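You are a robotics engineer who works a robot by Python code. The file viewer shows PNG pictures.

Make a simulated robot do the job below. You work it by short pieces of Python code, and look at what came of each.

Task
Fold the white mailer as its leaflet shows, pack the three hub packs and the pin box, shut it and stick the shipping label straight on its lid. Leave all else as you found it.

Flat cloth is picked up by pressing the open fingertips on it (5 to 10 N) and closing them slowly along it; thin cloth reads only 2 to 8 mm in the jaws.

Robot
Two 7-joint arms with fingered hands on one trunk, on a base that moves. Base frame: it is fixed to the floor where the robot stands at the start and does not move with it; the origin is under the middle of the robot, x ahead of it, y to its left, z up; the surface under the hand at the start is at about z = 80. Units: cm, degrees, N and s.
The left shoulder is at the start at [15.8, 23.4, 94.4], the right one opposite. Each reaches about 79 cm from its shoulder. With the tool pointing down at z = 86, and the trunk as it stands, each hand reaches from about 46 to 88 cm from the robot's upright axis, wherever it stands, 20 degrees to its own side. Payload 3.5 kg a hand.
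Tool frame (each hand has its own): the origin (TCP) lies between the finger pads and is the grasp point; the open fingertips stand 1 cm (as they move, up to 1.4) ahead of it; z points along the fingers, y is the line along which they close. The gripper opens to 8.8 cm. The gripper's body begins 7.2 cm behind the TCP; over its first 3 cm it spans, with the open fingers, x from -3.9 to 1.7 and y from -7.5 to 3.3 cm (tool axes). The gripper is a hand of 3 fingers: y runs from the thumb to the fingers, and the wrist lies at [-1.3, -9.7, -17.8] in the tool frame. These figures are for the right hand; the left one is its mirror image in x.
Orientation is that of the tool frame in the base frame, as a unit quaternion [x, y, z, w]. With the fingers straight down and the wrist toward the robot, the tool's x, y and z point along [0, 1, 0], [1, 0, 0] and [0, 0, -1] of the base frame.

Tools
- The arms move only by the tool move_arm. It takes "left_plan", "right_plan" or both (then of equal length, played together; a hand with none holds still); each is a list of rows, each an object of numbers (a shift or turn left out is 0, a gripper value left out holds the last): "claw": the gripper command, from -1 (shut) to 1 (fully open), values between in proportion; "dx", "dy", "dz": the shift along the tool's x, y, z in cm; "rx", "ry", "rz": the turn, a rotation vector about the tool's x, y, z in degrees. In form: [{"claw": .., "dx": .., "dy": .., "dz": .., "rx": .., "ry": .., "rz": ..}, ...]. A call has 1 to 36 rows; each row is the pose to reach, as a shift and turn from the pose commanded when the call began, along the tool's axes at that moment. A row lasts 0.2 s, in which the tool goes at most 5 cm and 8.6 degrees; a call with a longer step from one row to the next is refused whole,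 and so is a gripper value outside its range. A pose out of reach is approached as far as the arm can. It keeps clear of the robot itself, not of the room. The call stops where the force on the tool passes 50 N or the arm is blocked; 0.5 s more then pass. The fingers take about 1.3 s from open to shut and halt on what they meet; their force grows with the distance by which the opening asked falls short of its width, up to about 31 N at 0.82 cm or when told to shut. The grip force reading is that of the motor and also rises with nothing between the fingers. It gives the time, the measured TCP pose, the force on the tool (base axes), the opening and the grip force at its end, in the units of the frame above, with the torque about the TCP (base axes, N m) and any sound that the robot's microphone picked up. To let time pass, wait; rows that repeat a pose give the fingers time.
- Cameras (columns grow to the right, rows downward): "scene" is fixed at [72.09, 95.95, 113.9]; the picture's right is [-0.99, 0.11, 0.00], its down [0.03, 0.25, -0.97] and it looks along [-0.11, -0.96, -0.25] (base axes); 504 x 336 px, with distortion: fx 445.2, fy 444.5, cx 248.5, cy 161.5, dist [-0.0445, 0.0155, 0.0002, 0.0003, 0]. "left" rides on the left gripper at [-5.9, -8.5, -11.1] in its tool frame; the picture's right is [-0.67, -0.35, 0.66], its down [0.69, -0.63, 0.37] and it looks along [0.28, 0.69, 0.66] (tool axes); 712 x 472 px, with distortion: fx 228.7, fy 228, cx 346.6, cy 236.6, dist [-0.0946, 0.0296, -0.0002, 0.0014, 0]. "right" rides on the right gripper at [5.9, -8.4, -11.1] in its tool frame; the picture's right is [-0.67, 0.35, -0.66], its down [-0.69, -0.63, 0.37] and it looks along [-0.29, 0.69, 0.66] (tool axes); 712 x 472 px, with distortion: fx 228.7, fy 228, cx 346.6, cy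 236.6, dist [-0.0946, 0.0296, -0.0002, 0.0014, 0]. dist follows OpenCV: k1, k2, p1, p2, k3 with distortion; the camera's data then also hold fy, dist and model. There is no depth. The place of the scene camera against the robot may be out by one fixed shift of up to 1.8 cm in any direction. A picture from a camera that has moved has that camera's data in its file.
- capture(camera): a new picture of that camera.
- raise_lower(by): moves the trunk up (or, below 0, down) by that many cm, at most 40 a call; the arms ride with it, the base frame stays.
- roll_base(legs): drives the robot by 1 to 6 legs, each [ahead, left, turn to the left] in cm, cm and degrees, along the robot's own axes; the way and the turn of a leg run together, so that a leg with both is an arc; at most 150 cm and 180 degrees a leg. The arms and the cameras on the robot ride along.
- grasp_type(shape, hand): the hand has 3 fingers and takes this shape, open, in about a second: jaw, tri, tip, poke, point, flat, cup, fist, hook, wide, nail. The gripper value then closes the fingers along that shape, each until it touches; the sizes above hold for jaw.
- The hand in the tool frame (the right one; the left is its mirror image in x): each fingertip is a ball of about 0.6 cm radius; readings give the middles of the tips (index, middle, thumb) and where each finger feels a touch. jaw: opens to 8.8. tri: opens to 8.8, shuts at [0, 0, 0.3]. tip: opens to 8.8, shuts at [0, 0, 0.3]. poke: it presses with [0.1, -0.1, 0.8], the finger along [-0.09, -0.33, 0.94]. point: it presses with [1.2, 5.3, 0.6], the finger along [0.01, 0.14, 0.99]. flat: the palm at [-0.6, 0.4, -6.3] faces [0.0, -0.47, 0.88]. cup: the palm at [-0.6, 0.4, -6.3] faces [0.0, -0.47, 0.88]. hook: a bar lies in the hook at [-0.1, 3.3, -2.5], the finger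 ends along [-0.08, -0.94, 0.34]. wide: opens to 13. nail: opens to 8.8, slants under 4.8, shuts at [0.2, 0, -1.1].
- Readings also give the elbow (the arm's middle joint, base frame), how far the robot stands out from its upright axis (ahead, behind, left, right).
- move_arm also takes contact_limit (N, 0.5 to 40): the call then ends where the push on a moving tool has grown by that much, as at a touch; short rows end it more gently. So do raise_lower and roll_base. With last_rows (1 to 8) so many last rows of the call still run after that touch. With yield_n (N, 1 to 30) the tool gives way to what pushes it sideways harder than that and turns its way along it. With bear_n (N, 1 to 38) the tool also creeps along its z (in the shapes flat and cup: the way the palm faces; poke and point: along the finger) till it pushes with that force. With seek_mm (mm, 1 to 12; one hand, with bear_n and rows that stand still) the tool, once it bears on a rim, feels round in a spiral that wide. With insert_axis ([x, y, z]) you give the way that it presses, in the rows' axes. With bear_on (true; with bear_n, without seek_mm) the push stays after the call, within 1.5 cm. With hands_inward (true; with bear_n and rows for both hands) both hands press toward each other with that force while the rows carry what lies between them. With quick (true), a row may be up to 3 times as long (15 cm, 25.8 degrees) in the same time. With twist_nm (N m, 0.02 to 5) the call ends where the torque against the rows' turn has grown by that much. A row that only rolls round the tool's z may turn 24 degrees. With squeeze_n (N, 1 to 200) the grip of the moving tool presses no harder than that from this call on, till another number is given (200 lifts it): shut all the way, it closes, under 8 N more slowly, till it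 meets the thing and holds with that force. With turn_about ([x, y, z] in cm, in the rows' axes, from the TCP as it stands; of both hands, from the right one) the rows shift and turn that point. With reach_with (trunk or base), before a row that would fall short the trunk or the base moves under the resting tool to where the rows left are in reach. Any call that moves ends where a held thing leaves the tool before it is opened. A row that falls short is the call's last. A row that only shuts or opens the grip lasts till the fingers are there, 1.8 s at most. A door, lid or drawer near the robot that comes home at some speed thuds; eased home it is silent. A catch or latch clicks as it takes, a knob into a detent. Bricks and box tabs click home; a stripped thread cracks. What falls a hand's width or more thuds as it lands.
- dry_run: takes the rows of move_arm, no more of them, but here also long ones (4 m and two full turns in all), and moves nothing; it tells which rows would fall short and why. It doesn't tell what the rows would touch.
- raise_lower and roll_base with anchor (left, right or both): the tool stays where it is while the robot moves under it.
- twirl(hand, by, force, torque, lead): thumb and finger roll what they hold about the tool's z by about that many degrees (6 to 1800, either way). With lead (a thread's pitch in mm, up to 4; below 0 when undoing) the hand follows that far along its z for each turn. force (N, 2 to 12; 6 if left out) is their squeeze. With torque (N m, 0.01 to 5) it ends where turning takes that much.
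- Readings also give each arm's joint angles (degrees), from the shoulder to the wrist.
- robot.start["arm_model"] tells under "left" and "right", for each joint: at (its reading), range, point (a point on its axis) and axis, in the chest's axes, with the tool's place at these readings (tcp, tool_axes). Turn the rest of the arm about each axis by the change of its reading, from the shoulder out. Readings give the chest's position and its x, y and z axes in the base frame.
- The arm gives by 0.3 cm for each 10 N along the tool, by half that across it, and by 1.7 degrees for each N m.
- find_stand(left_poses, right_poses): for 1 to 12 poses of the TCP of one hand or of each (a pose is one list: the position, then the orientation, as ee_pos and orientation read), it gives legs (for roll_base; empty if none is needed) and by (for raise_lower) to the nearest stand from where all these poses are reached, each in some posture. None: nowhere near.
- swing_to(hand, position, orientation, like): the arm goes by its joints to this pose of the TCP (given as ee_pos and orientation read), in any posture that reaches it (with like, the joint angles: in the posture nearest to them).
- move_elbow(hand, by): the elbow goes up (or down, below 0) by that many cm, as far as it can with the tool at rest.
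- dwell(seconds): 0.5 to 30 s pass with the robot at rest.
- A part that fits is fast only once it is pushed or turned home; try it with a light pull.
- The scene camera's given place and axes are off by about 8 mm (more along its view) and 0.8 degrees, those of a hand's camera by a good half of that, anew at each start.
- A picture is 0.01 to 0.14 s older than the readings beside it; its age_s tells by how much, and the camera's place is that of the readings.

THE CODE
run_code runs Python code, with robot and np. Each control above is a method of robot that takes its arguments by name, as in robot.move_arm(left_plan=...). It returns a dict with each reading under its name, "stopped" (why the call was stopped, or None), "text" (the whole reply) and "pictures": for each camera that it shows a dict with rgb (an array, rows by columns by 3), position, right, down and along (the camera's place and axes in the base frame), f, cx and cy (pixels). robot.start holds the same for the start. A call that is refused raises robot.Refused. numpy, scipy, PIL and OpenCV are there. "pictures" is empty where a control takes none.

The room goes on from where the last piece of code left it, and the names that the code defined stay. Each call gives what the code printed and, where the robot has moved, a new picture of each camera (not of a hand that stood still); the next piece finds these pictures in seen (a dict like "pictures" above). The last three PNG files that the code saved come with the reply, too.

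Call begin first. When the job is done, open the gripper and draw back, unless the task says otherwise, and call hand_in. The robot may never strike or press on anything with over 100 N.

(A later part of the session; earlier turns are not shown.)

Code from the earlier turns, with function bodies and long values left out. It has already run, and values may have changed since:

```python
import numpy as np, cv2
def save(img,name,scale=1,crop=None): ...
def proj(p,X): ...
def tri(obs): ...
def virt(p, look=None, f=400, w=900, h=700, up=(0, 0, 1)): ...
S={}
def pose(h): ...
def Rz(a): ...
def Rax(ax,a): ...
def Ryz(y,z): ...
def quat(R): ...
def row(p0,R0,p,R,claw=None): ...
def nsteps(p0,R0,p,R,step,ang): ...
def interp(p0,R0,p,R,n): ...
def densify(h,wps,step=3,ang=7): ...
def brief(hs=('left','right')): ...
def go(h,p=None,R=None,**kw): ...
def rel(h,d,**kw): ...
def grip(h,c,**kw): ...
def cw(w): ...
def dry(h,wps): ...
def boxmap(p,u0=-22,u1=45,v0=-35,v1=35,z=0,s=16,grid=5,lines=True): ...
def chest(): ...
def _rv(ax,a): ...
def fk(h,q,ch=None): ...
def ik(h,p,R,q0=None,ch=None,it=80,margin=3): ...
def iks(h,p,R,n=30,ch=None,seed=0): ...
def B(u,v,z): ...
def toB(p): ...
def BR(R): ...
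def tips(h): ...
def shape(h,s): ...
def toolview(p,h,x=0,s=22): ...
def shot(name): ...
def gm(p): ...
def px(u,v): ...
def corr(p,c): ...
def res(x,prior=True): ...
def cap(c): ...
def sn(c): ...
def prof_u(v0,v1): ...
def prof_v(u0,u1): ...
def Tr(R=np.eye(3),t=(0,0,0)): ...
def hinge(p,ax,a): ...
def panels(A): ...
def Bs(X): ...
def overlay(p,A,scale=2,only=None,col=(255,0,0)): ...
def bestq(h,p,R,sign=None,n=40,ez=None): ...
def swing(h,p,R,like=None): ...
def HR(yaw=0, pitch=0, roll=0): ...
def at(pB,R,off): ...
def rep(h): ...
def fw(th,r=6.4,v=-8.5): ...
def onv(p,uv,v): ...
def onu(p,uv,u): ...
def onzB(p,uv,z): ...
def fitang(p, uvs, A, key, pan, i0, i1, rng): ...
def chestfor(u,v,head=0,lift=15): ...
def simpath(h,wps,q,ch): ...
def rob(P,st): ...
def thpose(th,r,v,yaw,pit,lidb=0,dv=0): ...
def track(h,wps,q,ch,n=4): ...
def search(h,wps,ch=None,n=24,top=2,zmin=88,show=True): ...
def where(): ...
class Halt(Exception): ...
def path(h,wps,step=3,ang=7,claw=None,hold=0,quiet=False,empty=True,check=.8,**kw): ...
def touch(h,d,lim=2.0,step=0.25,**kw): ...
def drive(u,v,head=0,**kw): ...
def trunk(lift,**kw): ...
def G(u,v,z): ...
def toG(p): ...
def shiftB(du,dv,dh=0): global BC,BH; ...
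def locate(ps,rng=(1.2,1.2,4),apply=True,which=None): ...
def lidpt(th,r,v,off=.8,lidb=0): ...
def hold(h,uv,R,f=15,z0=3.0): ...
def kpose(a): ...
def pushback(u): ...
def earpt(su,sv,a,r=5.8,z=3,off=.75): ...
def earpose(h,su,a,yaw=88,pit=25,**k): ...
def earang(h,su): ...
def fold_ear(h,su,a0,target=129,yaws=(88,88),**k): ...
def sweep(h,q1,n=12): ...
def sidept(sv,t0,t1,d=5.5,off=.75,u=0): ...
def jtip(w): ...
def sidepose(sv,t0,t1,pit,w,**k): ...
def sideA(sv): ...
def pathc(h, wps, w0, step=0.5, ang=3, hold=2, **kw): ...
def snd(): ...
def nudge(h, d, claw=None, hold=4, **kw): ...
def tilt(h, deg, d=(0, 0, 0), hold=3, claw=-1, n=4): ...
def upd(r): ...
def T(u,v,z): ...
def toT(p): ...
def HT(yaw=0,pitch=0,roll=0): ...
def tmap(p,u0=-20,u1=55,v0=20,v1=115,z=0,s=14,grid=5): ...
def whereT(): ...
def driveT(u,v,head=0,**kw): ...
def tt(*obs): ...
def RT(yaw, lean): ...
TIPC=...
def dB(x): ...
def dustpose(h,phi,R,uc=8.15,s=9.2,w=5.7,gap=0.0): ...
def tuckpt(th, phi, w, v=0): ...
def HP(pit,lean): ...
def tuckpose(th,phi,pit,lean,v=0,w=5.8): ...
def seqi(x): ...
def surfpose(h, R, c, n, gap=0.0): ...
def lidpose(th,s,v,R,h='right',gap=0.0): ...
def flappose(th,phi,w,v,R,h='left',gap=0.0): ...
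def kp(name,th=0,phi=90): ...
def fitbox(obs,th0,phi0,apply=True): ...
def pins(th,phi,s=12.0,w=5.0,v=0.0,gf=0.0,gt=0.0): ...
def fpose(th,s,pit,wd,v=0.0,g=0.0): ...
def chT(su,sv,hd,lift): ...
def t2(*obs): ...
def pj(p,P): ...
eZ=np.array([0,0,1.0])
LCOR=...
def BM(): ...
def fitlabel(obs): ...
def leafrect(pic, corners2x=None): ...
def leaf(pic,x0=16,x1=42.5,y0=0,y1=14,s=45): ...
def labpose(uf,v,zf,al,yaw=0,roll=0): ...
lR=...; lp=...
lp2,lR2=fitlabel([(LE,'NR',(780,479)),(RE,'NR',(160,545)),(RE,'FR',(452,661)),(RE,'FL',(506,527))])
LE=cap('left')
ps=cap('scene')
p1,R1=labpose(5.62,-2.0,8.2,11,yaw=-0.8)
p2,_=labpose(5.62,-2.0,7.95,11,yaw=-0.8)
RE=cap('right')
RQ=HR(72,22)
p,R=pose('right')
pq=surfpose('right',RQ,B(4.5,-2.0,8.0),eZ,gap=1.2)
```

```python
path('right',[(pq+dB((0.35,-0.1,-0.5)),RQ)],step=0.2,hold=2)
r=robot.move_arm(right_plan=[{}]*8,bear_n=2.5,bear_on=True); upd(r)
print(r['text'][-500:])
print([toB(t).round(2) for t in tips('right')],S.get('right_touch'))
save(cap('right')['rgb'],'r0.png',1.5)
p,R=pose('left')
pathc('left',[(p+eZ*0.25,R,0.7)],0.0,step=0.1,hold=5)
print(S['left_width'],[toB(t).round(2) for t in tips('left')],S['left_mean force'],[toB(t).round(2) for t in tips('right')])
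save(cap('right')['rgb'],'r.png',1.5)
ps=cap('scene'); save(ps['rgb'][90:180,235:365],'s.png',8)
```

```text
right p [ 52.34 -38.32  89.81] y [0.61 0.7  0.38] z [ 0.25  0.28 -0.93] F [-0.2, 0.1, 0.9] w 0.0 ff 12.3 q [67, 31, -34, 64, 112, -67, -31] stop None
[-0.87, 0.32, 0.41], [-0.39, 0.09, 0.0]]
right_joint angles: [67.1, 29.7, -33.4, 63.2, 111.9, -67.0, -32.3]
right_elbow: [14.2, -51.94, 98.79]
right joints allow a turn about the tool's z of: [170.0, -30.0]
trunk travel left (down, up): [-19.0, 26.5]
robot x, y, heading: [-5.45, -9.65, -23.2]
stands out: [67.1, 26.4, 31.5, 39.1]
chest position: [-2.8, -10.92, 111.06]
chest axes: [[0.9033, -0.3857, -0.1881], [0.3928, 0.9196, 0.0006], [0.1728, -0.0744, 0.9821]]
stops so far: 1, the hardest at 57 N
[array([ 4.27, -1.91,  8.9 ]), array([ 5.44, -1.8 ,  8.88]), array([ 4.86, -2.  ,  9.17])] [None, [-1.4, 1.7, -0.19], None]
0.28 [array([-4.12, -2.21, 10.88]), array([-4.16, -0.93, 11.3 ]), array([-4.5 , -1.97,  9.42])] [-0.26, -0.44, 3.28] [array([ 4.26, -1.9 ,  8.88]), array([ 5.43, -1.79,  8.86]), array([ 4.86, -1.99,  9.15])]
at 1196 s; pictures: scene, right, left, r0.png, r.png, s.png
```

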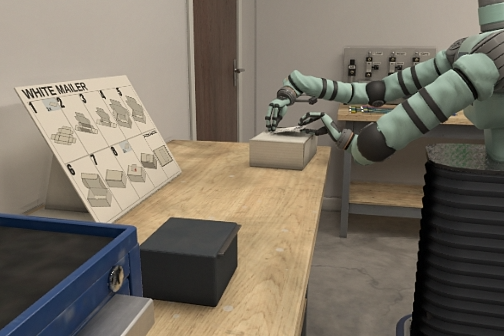

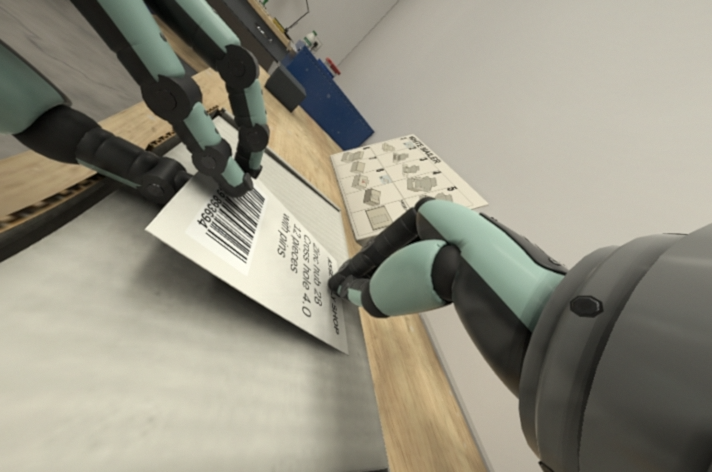

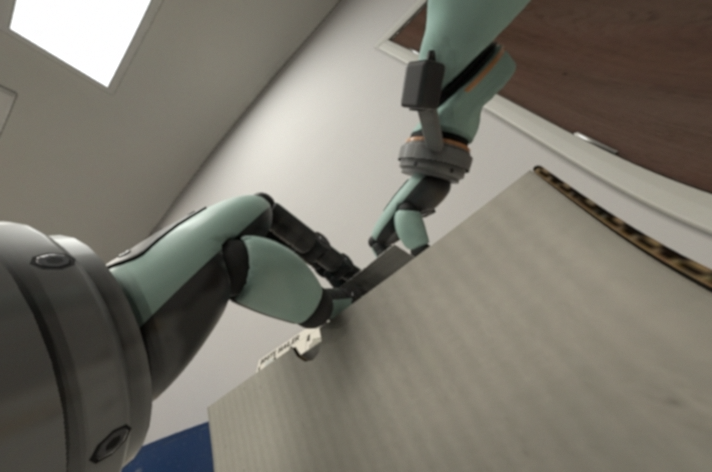

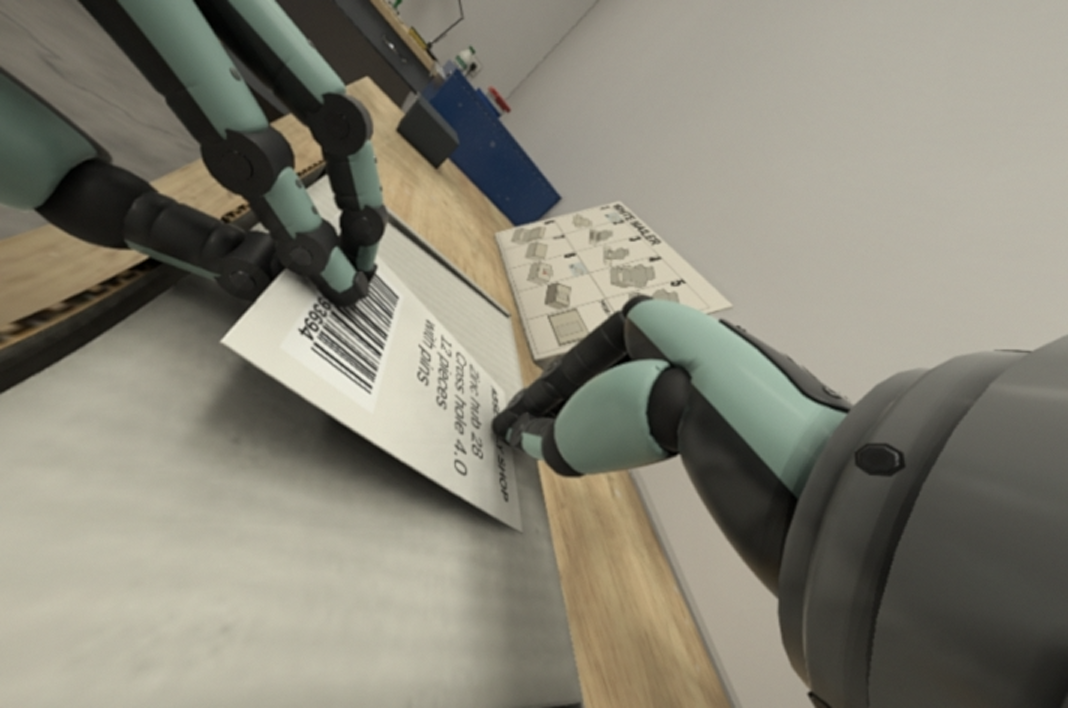

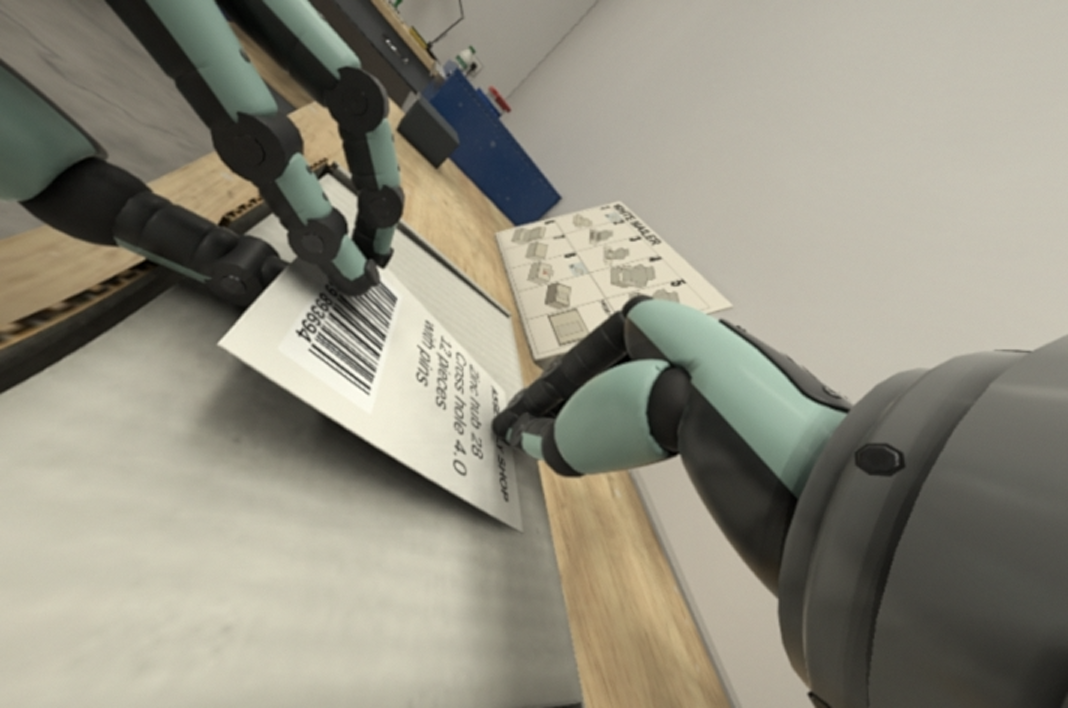

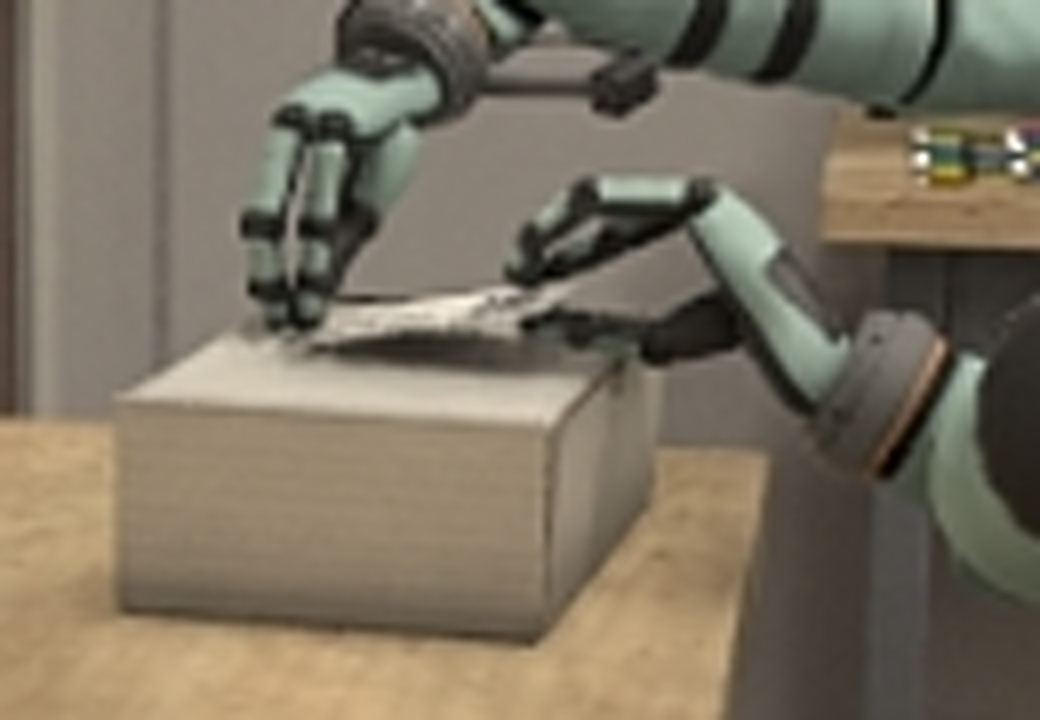

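```python
r=robot.dwell(seconds=0.5); upd(r); print(r['text'])
ps=cap('scene'); pr=cap('right'); pl=cap('left')
save(ps['rgb'][70:200,210:400],'s.png',5)
save(pr['rgb'],'r.png',2)
save(pl['rgb'],'l.png',2)
import inspect
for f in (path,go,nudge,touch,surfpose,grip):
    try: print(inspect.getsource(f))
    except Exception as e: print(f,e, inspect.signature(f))
```

```text
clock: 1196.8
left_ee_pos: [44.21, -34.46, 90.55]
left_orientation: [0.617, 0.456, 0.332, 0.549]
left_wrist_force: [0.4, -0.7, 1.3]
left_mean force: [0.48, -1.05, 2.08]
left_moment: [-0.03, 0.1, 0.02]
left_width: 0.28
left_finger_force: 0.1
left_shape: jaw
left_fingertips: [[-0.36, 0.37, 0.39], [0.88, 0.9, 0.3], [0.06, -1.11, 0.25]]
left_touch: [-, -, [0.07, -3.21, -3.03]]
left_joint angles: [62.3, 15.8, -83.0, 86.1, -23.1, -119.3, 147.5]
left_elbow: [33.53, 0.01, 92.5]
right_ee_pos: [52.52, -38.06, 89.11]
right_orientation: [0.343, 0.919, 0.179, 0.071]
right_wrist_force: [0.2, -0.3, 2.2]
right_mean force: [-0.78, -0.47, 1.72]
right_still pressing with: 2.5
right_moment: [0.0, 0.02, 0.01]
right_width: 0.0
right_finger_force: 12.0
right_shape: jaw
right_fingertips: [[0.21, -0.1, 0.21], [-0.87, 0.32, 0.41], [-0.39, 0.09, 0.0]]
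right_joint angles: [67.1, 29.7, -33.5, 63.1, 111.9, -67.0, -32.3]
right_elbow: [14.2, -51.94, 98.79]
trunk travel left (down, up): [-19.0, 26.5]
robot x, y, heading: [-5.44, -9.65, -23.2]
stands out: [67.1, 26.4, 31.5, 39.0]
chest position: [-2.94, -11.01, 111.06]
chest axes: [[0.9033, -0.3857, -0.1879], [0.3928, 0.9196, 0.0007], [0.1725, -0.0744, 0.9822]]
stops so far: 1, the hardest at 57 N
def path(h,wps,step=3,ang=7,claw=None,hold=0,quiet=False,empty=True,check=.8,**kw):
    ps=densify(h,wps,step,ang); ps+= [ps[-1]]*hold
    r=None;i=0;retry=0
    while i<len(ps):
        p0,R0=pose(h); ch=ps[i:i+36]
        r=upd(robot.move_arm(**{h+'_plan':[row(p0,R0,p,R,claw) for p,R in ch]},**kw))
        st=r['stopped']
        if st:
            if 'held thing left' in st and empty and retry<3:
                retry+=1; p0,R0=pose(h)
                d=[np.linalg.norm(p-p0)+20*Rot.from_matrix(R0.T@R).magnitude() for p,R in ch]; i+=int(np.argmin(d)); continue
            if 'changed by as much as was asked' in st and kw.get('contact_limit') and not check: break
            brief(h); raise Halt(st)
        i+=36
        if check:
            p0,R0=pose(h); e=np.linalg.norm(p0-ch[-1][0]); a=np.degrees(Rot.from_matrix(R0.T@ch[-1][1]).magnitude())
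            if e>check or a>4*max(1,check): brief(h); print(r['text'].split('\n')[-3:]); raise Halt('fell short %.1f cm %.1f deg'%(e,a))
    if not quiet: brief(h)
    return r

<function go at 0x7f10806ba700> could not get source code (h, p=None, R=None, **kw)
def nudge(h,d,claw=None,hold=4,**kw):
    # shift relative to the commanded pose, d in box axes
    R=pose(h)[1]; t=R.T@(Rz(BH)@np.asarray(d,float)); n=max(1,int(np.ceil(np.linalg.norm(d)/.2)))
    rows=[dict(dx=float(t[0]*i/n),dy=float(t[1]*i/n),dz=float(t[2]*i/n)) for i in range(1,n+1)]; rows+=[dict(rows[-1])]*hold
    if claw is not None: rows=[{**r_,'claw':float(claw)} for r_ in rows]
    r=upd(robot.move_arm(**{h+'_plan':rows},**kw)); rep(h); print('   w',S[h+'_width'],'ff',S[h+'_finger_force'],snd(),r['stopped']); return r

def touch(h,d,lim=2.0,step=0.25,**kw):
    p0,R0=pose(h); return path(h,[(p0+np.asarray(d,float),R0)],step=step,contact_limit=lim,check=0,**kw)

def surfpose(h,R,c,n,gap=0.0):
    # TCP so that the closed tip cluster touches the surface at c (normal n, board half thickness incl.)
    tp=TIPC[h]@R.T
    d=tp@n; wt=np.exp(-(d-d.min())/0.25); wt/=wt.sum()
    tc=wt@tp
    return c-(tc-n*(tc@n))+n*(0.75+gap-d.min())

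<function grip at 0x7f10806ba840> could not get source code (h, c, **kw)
at 1197 s; pictures: scene, s.png, r.png, l.png
```

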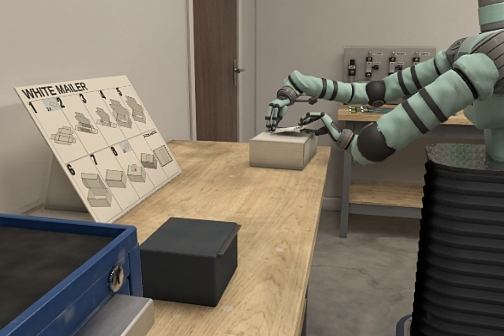

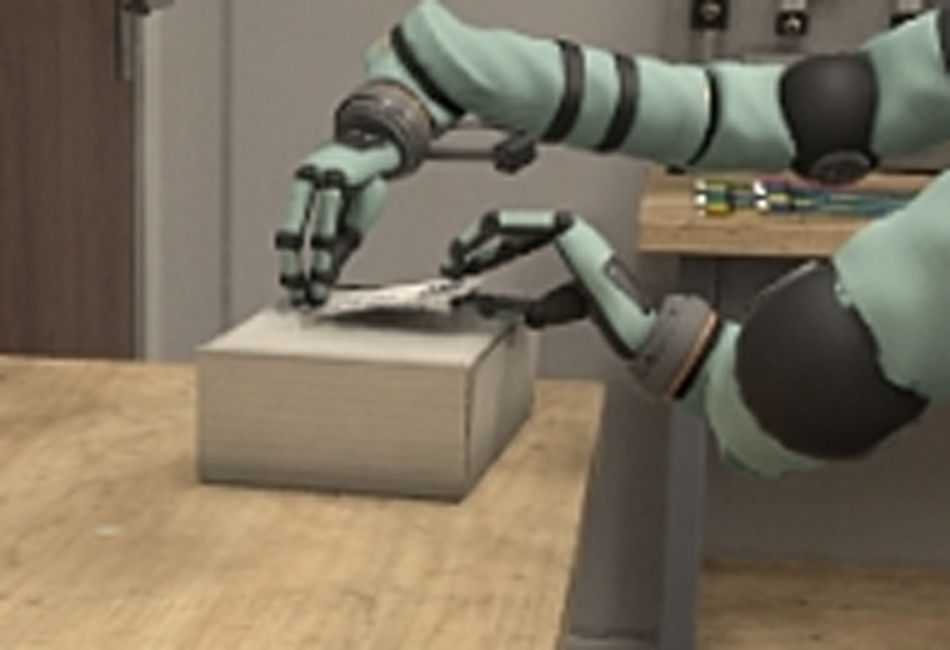

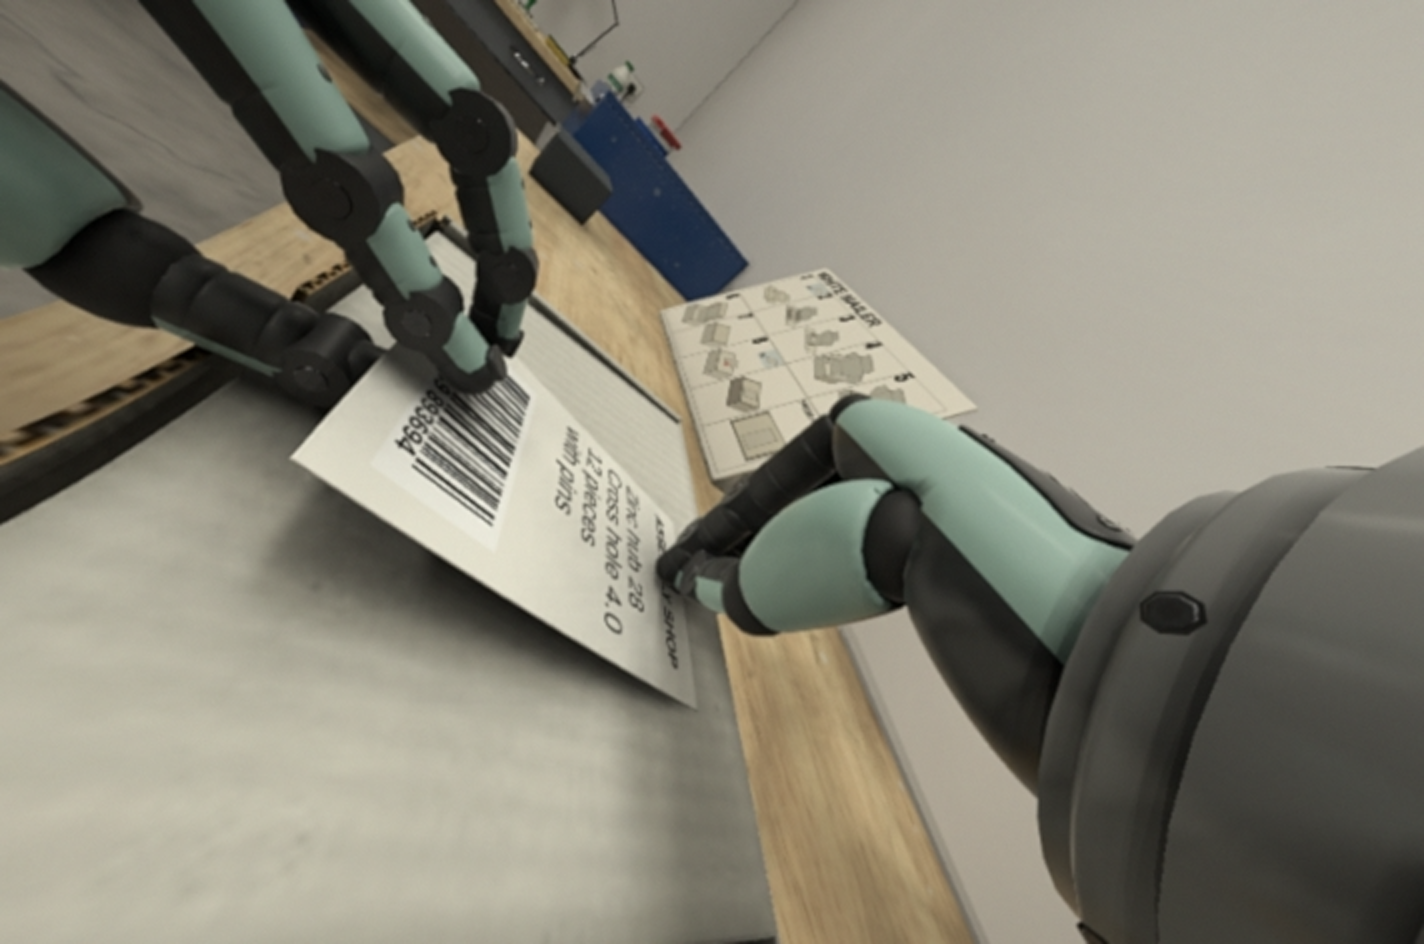

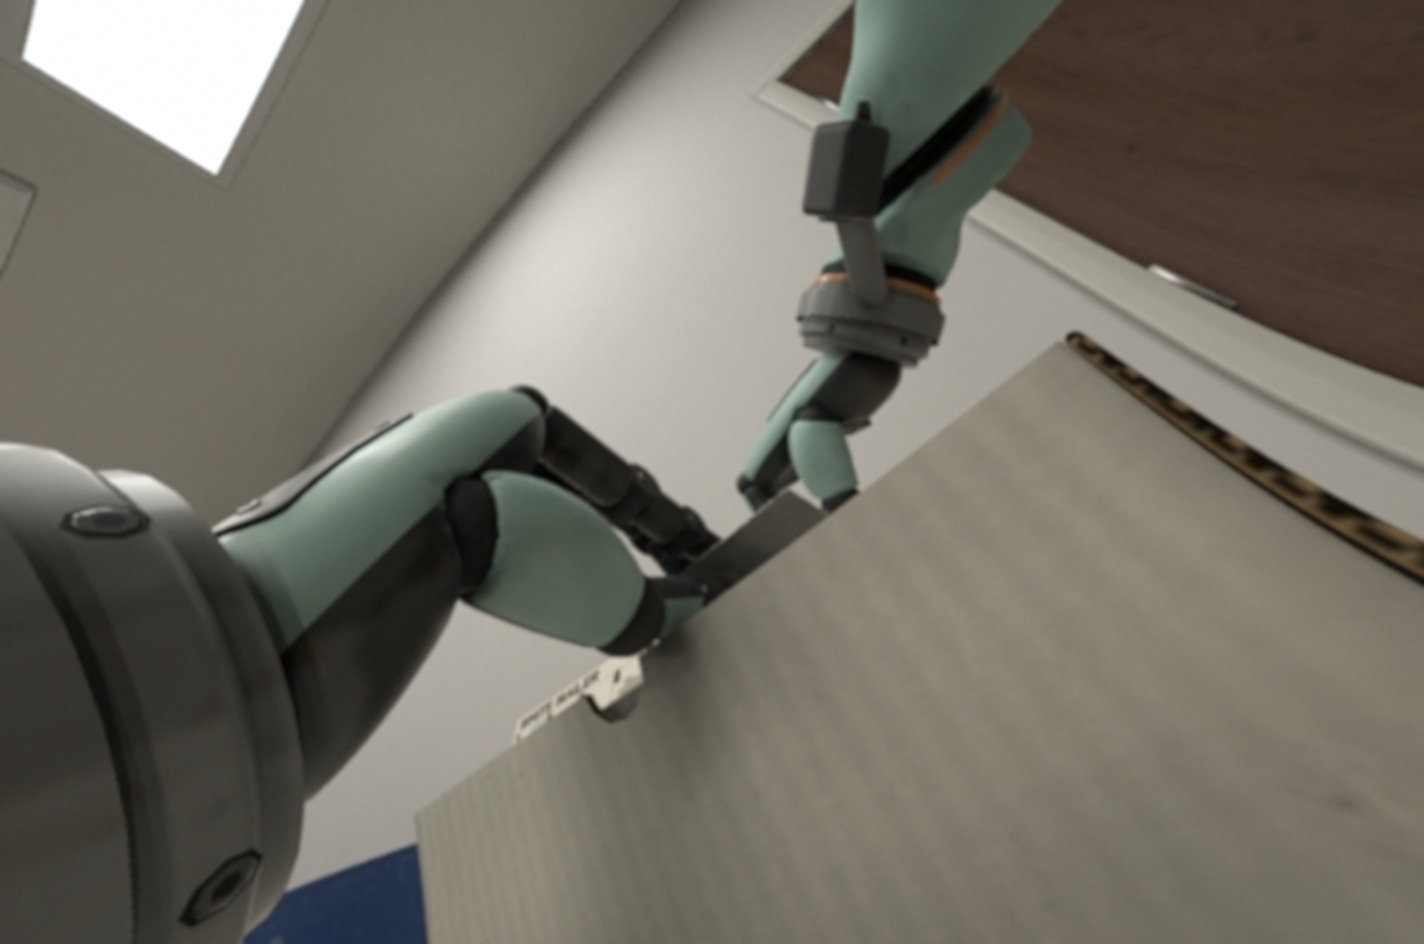

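```python
r=robot.move_arm(right_plan=[{}]*8,bear_n=4,bear_on=True); upd(r)
for k in ('right_wrist_force','right_mean force','right_touch','right_still pressing with','left_wrist_force','left_touch','stopped'): print(k,r.get(k))
print([np.round(toB(t),2) for t in tips('right')],[np.round(toB(t),2) for t in tips('left')], snd())
pr=cap('right'); save(pr['rgb'][120:400,120:420],'r.png',4)
ps=cap('scene'); save(ps['rgb'][90:180,235:365],'s.png',8)
```

```text
right_wrist_force [1.0, -1.0, 4.8]
right_mean force [0.47, -1.08, 3.79]
right_touch None
right_still pressing with 4
left_wrist_force [0.0, -0.7, 2.1]
left_touch [None, None, [-0.11, -3.13, -3.01]]
stopped None
[array([ 4.25, -1.89,  8.87]), array([ 5.42, -1.75,  8.85]), array([ 4.83, -2.03,  9.13])] [array([-4.15, -2.21, 10.88]), array([-4.18, -0.93, 11.3 ]), array([-4.55, -1.93,  9.41])] []
at 1199 s; pictures: scene, r.png, s.png
```

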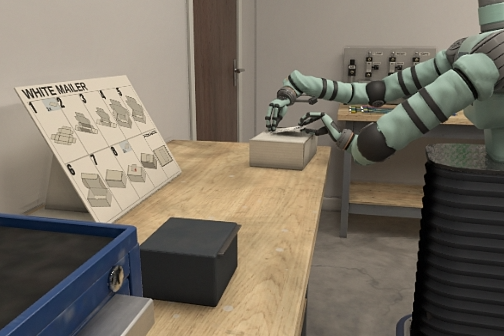

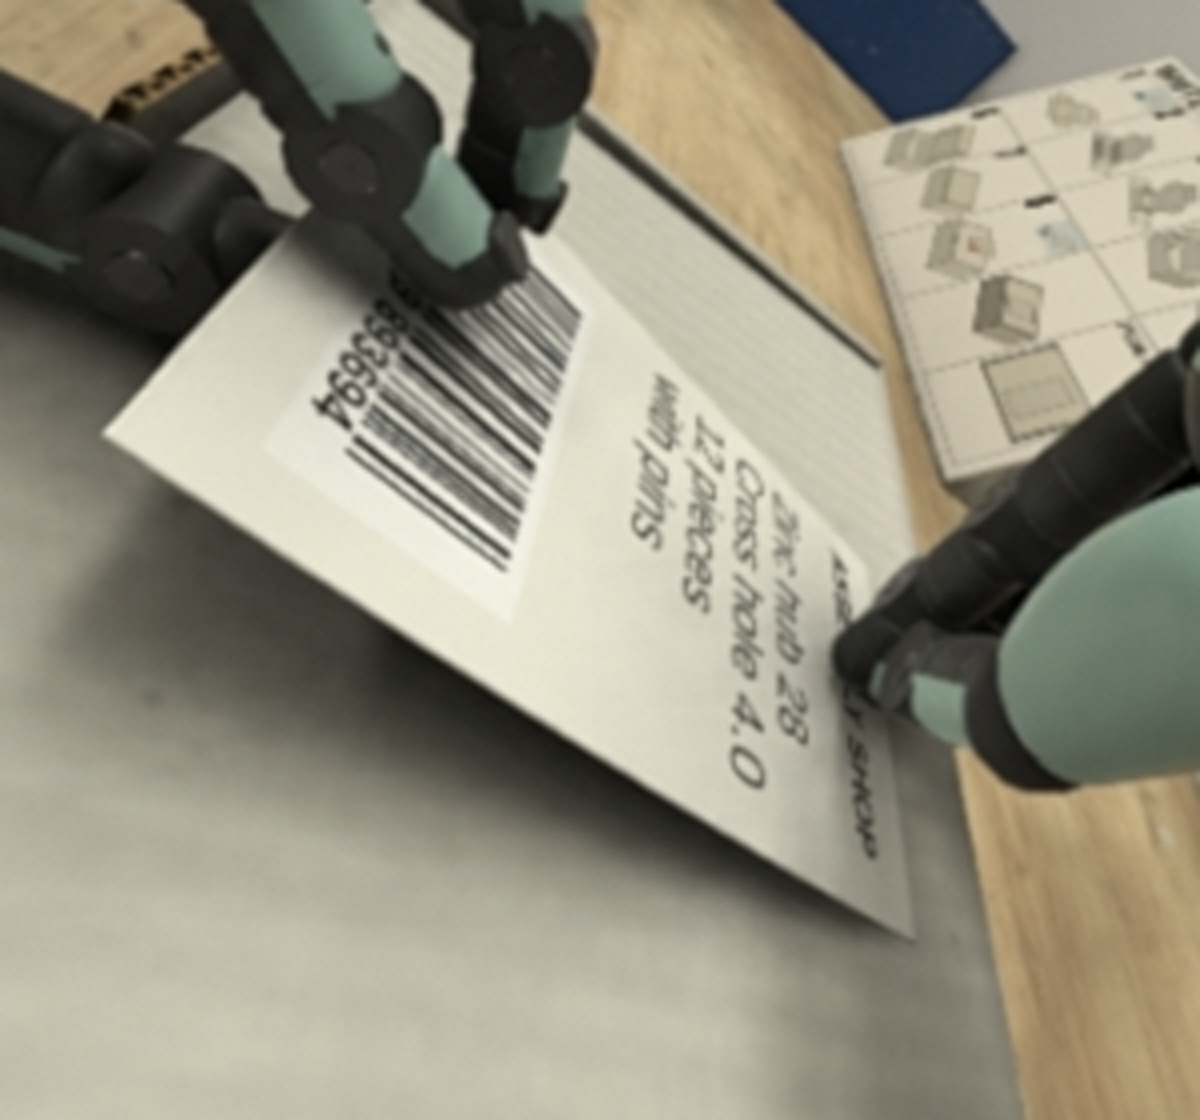

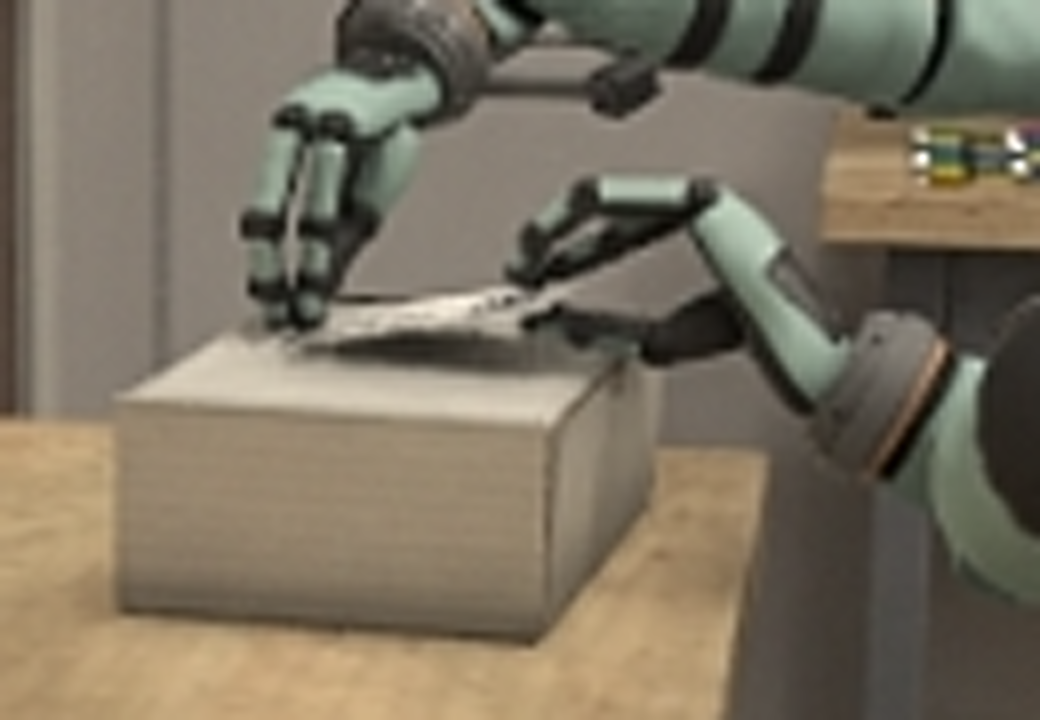

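```python
pL,RL=pose('left')
path('left',[(pL+dB((-0.3,0,0.25)),RL),(pL+dB((-3.0,0,0.25)),RL)],step=0.2,hold=3,check=1.5)
print(snd(),S['right_wrist_force'],S['left_wrist_force'])
print([np.round(toB(t),2) for t in tips('right')],[np.round(toB(t),2) for t in tips('left')])
pr=cap('right'); save(pr['rgb'][120:400,120:420],'r.png',4)
ps=cap('scene'); save(ps['rgb'][90:180,235:365],'s.png',8)
```

```text
left p [ 41.36 -33.35  90.63] y [0.2  0.02 0.98] z [ 0.91 -0.38 -0.18] F [0.9, -0.3, 0.2] w 0.88 ff 0.1 q [60, 16, -84, 92, -23, -124, 146] stop None
[] [-0.1, -0.5, 4.1] [0.9, -0.3, 0.2]
[array([ 4.3 , -1.85,  8.8 ]), array([ 5.42, -1.83,  8.8 ]), array([ 4.86, -1.94,  9.09])] [array([-7.19, -2.44, 11.6 ]), array([-7.21, -1.04, 11.38]), array([-7.62, -2.13,  9.62])]
at 1203 s; pictures: scene, left, r.png, s.png
```

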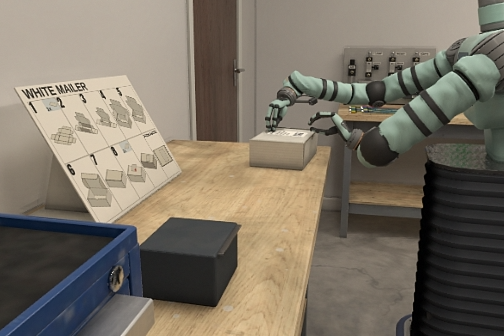

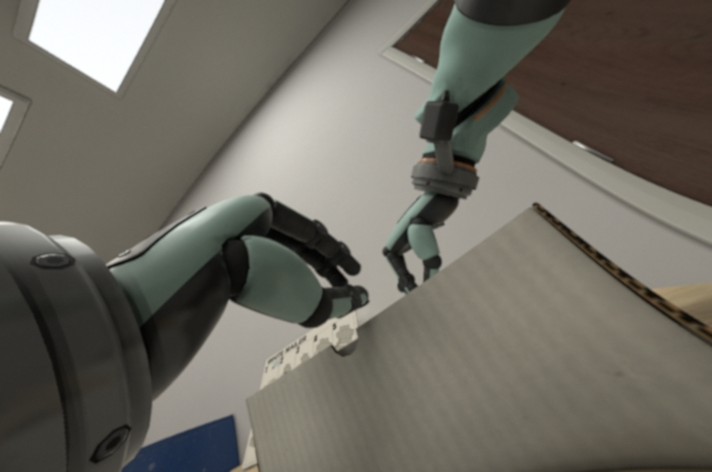

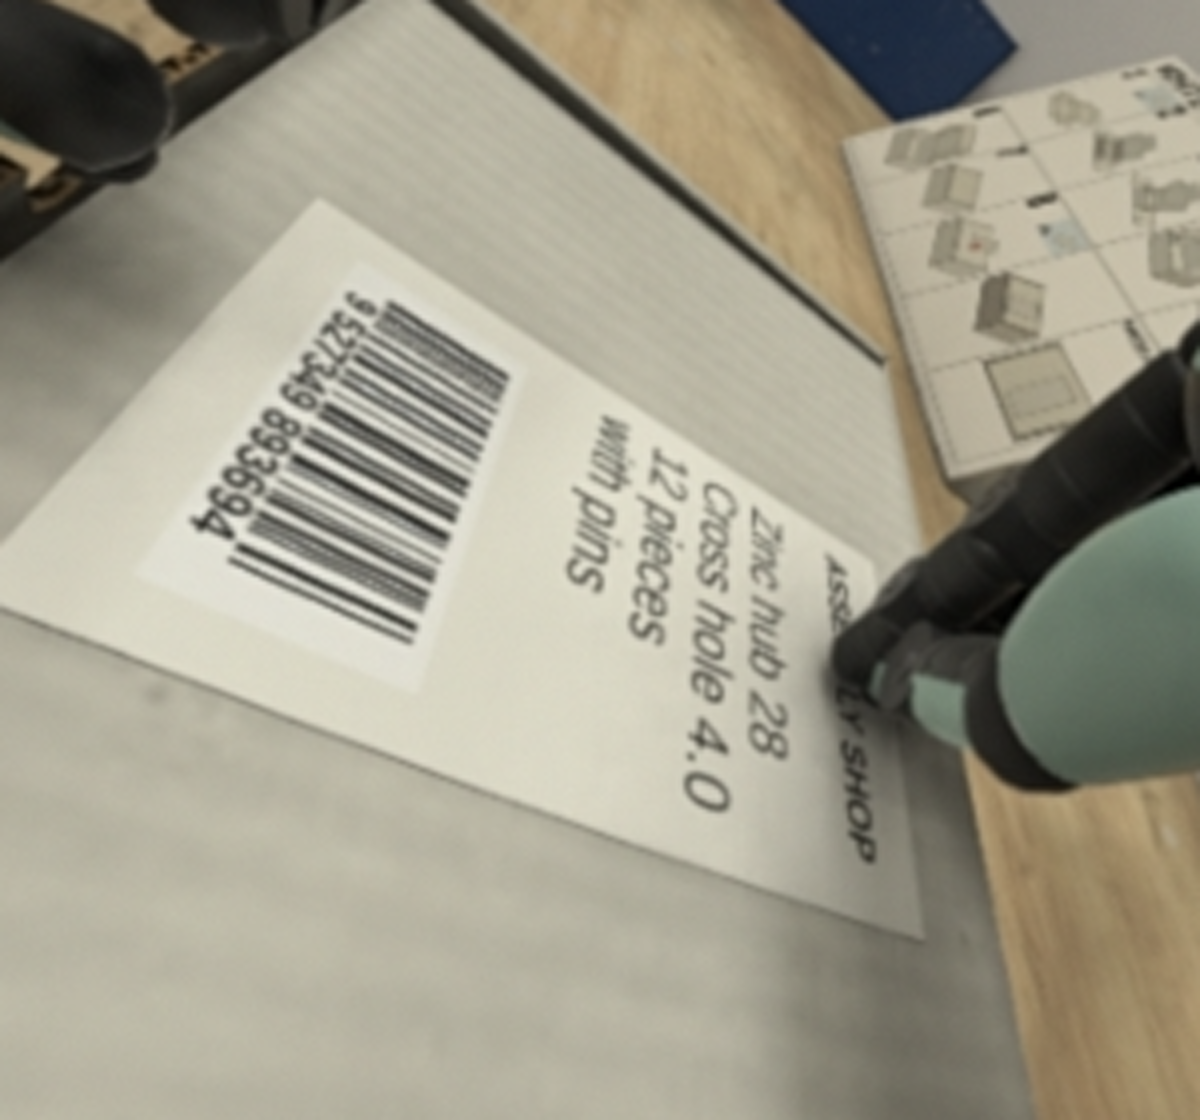

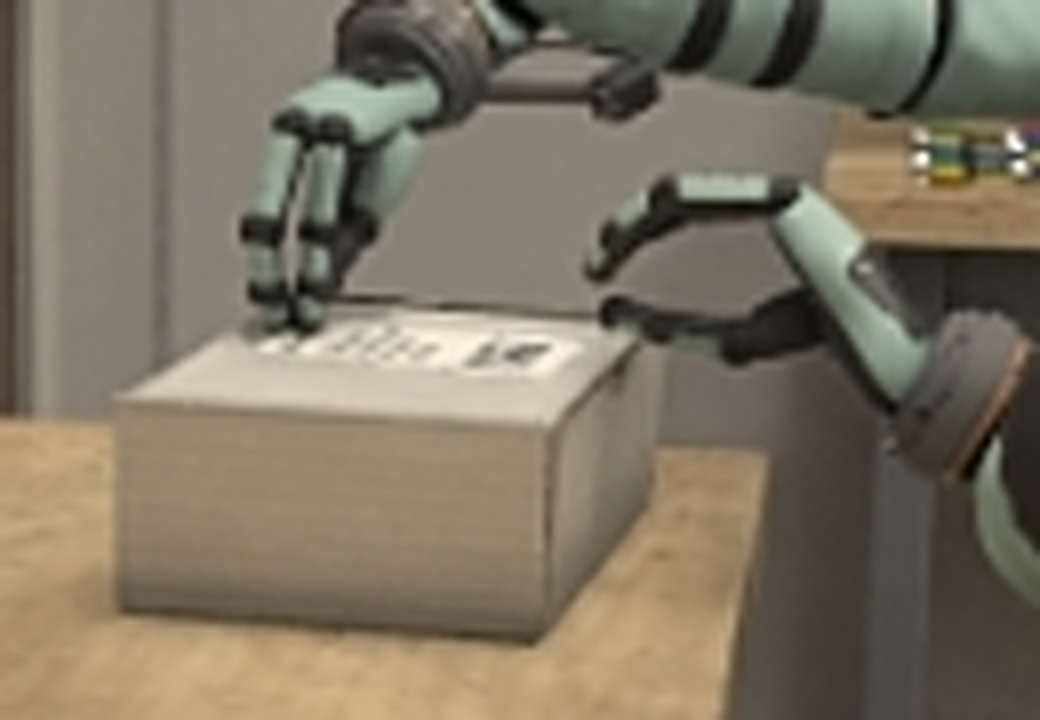

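```python
pL,RL=pose('left')
wl=[(pL+dB((-3.0,2,2)),RL),(pL+dB((-5.0,10,6)),RL)]
print(dry('left',wl))
path('left',wl,step=1.5,hold=1,check=1.5)
pR,RR=pose('right')
path('right',[(pR+np.array([0,0,2.5]),RR)],step=0.4,hold=1,check=1.5)
print(snd())
path('right',[(B(8,-4,22),HR(75,5))],step=2,hold=3,check=1.5)
pr=cap('right')
bm=boxmap(pr,-10,10,-14,14,z=7.9,s=36,grid=1)
print(type(bm))
```

```text
every row is in reach
left fingertips at the last pose, as now bent (base frame): [[41.1, -22.7, 97.7], [41.6, -21.4, 97.5], [40.8, -22.2, 95.7]]
left p [ 40.69 -22.04  96.68] y [0.2  0.02 0.98] z [ 0.91 -0.38 -0.17] F [0.5, 0.4, -0.4] w 0.88 ff 0.0 q [57, 37, -83, 123, -23, -129, 139] stop None
right p [ 52.72 -37.97  91.27] y [0.61 0.7  0.38] z [ 0.25  0.28 -0.93] F [-0.6, -0.1, -0.4] w 0.0 ff 12.1 q [69, 31, -34, 64, 112, -68, -29] stop None
[]
right p [ 55.07 -41.3  102.  ] y [0.61 0.79 0.09] z [ 0.06  0.07 -1.  ] F [0.0, -0.2, -0.5] w 0.0 ff 12.0 q [96, 26, -38, 32, 121, -95, -24] stop None
<class 'numpy.ndarray'>
at 1209 s; pictures: scene, right, left
```

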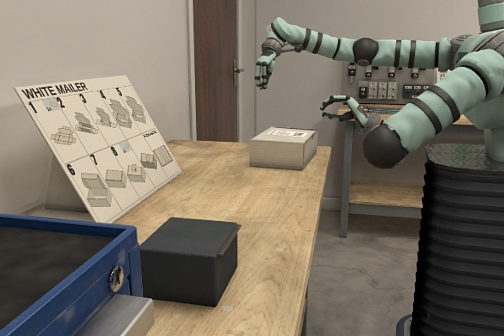

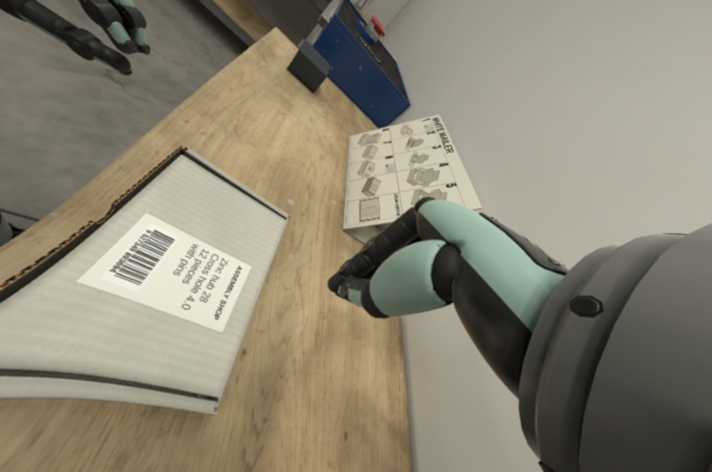

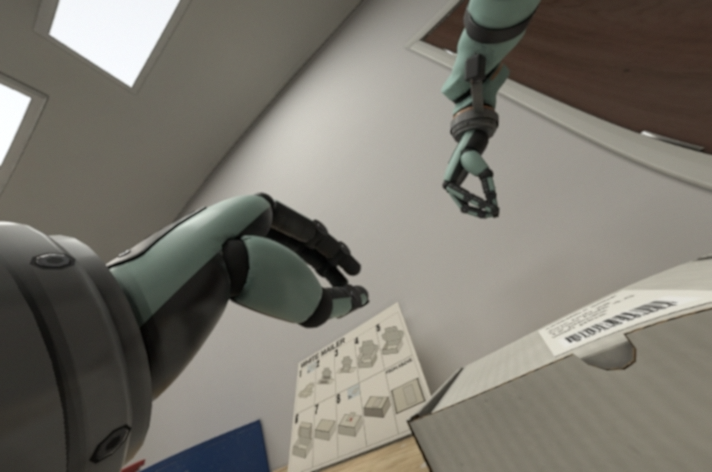

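```python
save(bm,'bm.png',1)
save(pr['rgb'][110:235,335:490],'lf.png',7)
```

```text
at 1209 s; pictures: bm.png, lf.png
```

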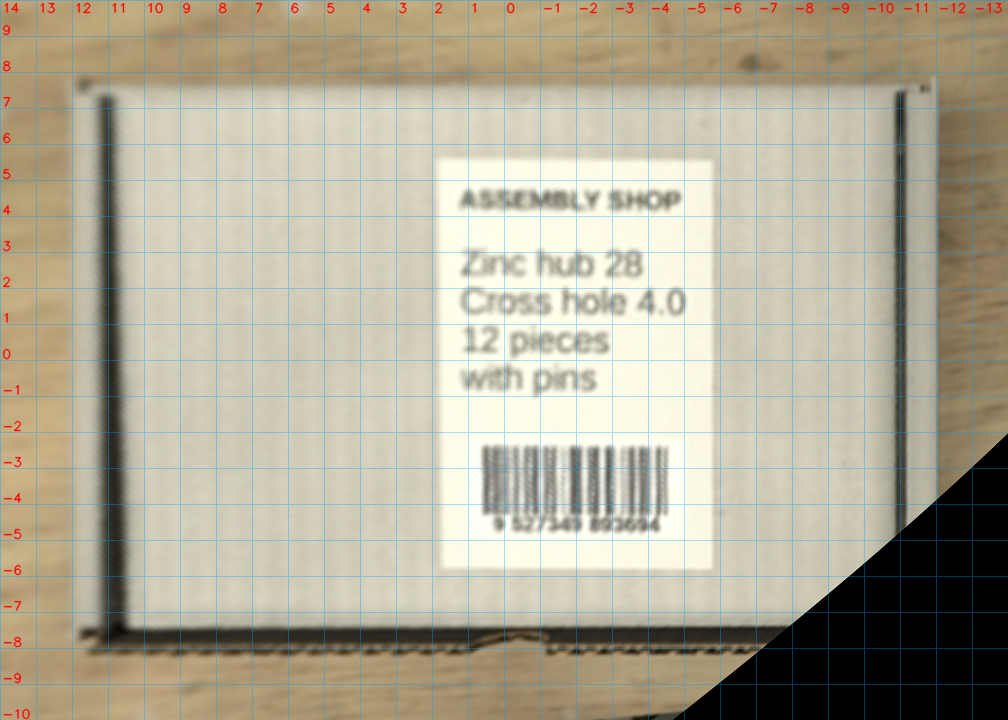

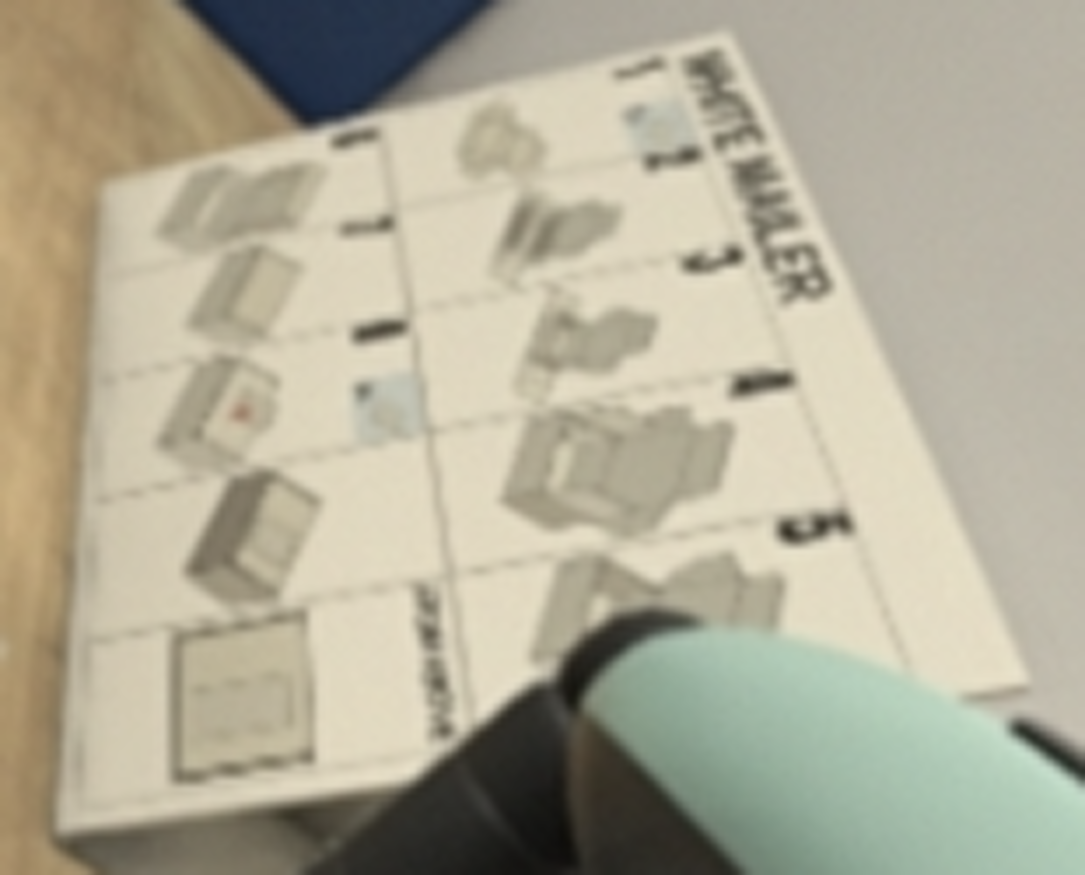

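```python
RP=HR(75,10)
pts=[(0,-2),(4.2,-2),(-4.2,-2),(4.4,0.5),(4.4,-4.5),(-4.4,-4.5),(-4.4,0.5)]
for u,v in pts:
    p=surfpose('right',RP,B(u,v,7.9),np.array([0,0,1.]),0.0)
    print((u,v),dry('right',[(p+np.array([0,0,3]),RP),(p,RP)]))
```

```text
(0, -2) every row is in reach
right fingertips at the last pose, as now bent (base frame): [[47.5, -36.2, 88.8], [48.6, -36.5, 88.7], [48.1, -36.4, 89.1]]
(4.2, -2) every row is in reach
right fingertips at the last pose, as now bent (base frame): [[51.4, -37.8, 88.8], [52.5, -38.2, 88.7], [51.9, -38.1, 89.1]]
(-4.2, -2) every row is in reach
right fingertips at the last pose, as now bent (base frame): [[43.6, -34.5, 88.9], [44.8, -34.9, 88.7], [44.2, -34.8, 89.1]]
(4.4, 0.5) every row is in reach
right fingertips at the last pose, as now bent (base frame): [[52.5, -35.6, 88.8], [53.7, -36.0, 88.7], [53.1, -35.9, 89.1]]
(4.4, -4.5) every row is in reach
right fingertips at the last pose, as now bent (base frame): [[50.6, -40.2, 88.8], [51.7, -40.6, 88.7], [51.1, -40.5, 89.1]]
(-4.4, -4.5) every row is in reach
right fingertips at the last pose, as now bent (base frame): [[42.5, -36.8, 88.9], [43.6, -37.1, 88.7], [43.0, -37.0, 89.1]]
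(-4.4, 0.5) every row is in reach
right fingertips at the last pose, as now bent (base frame): [[44.4, -32.2, 88.9], [45.6, -32.5, 88.7], [45.0, -32.4, 89.1]]
at 1209 s; pictures: scene
```

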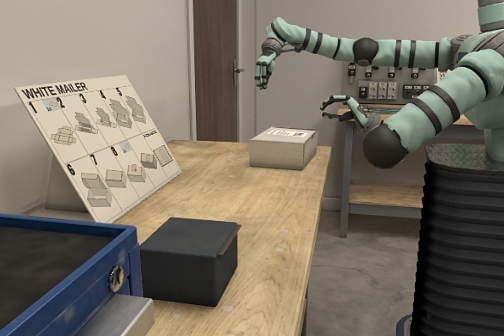

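```python
def presslab(u,v,N=8,maxd=0.9,log=True):
    p=surfpose('right',RP,B(u,v,7.95),np.array([0,0,1.]),0.0)
    path('right',[(p+np.array([0,0,1.8]),RP)],step=2,hold=1,quiet=True)
    path('right',[(p+np.array([0,0,0.35]),RP)],step=0.5,hold=1,quiet=True)
    R=pose('right')[1]; t=R.T@np.array([0,0,-1.])
    d=0; out=[]
    while d<0.35+maxd:
        s=0.12; d+=s
        rw=dict(dx=float(t[0]*s),dy=float(t[1]*s),dz=float(t[2]*s))
        r=upd(robot.move_arm(right_plan=[rw]*4))
        F=r.get('right_mean force',r['right_wrist_force'])
        zt=min(toB(x)[2] for x in tips('right'))
        out.append((round(zt,2),round(F[2],1),snd()))
        if r['stopped']: print('stopped',r['stopped']); break
        if F[2]>N-1.2: break
    r=upd(robot.dwell(seconds=1.0)); 
    if log: print((u,v),out,'hold',r.get('right_mean force'),snd())
    p1,_=pose('right')
    path('right',[(p1+np.array([0,0,1.8]),RP)],step=0.6,hold=0,check=1.5,quiet=True)
presslab(0,-2)
pr=cap('right'); save(pr['rgb'],'r.png',2)
ps=cap('scene'); save(ps['rgb'][90:180,235:365],'s.png',8)
```

```text
(0, -2) [(np.float64(8.9), -0.2, []), (np.float64(8.83), -0.0, []), (np.float64(8.65), 0.2, []), (np.float64(8.6), 0.4, []), (np.float64(8.58), 3.9, []), (np.float64(8.65), 5.2, []), (np.float64(8.63), 7.1, [])] hold [0.16, 0.5, 7.1] []
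at 1222 s; pictures: scene, right, r.png, s.png
```

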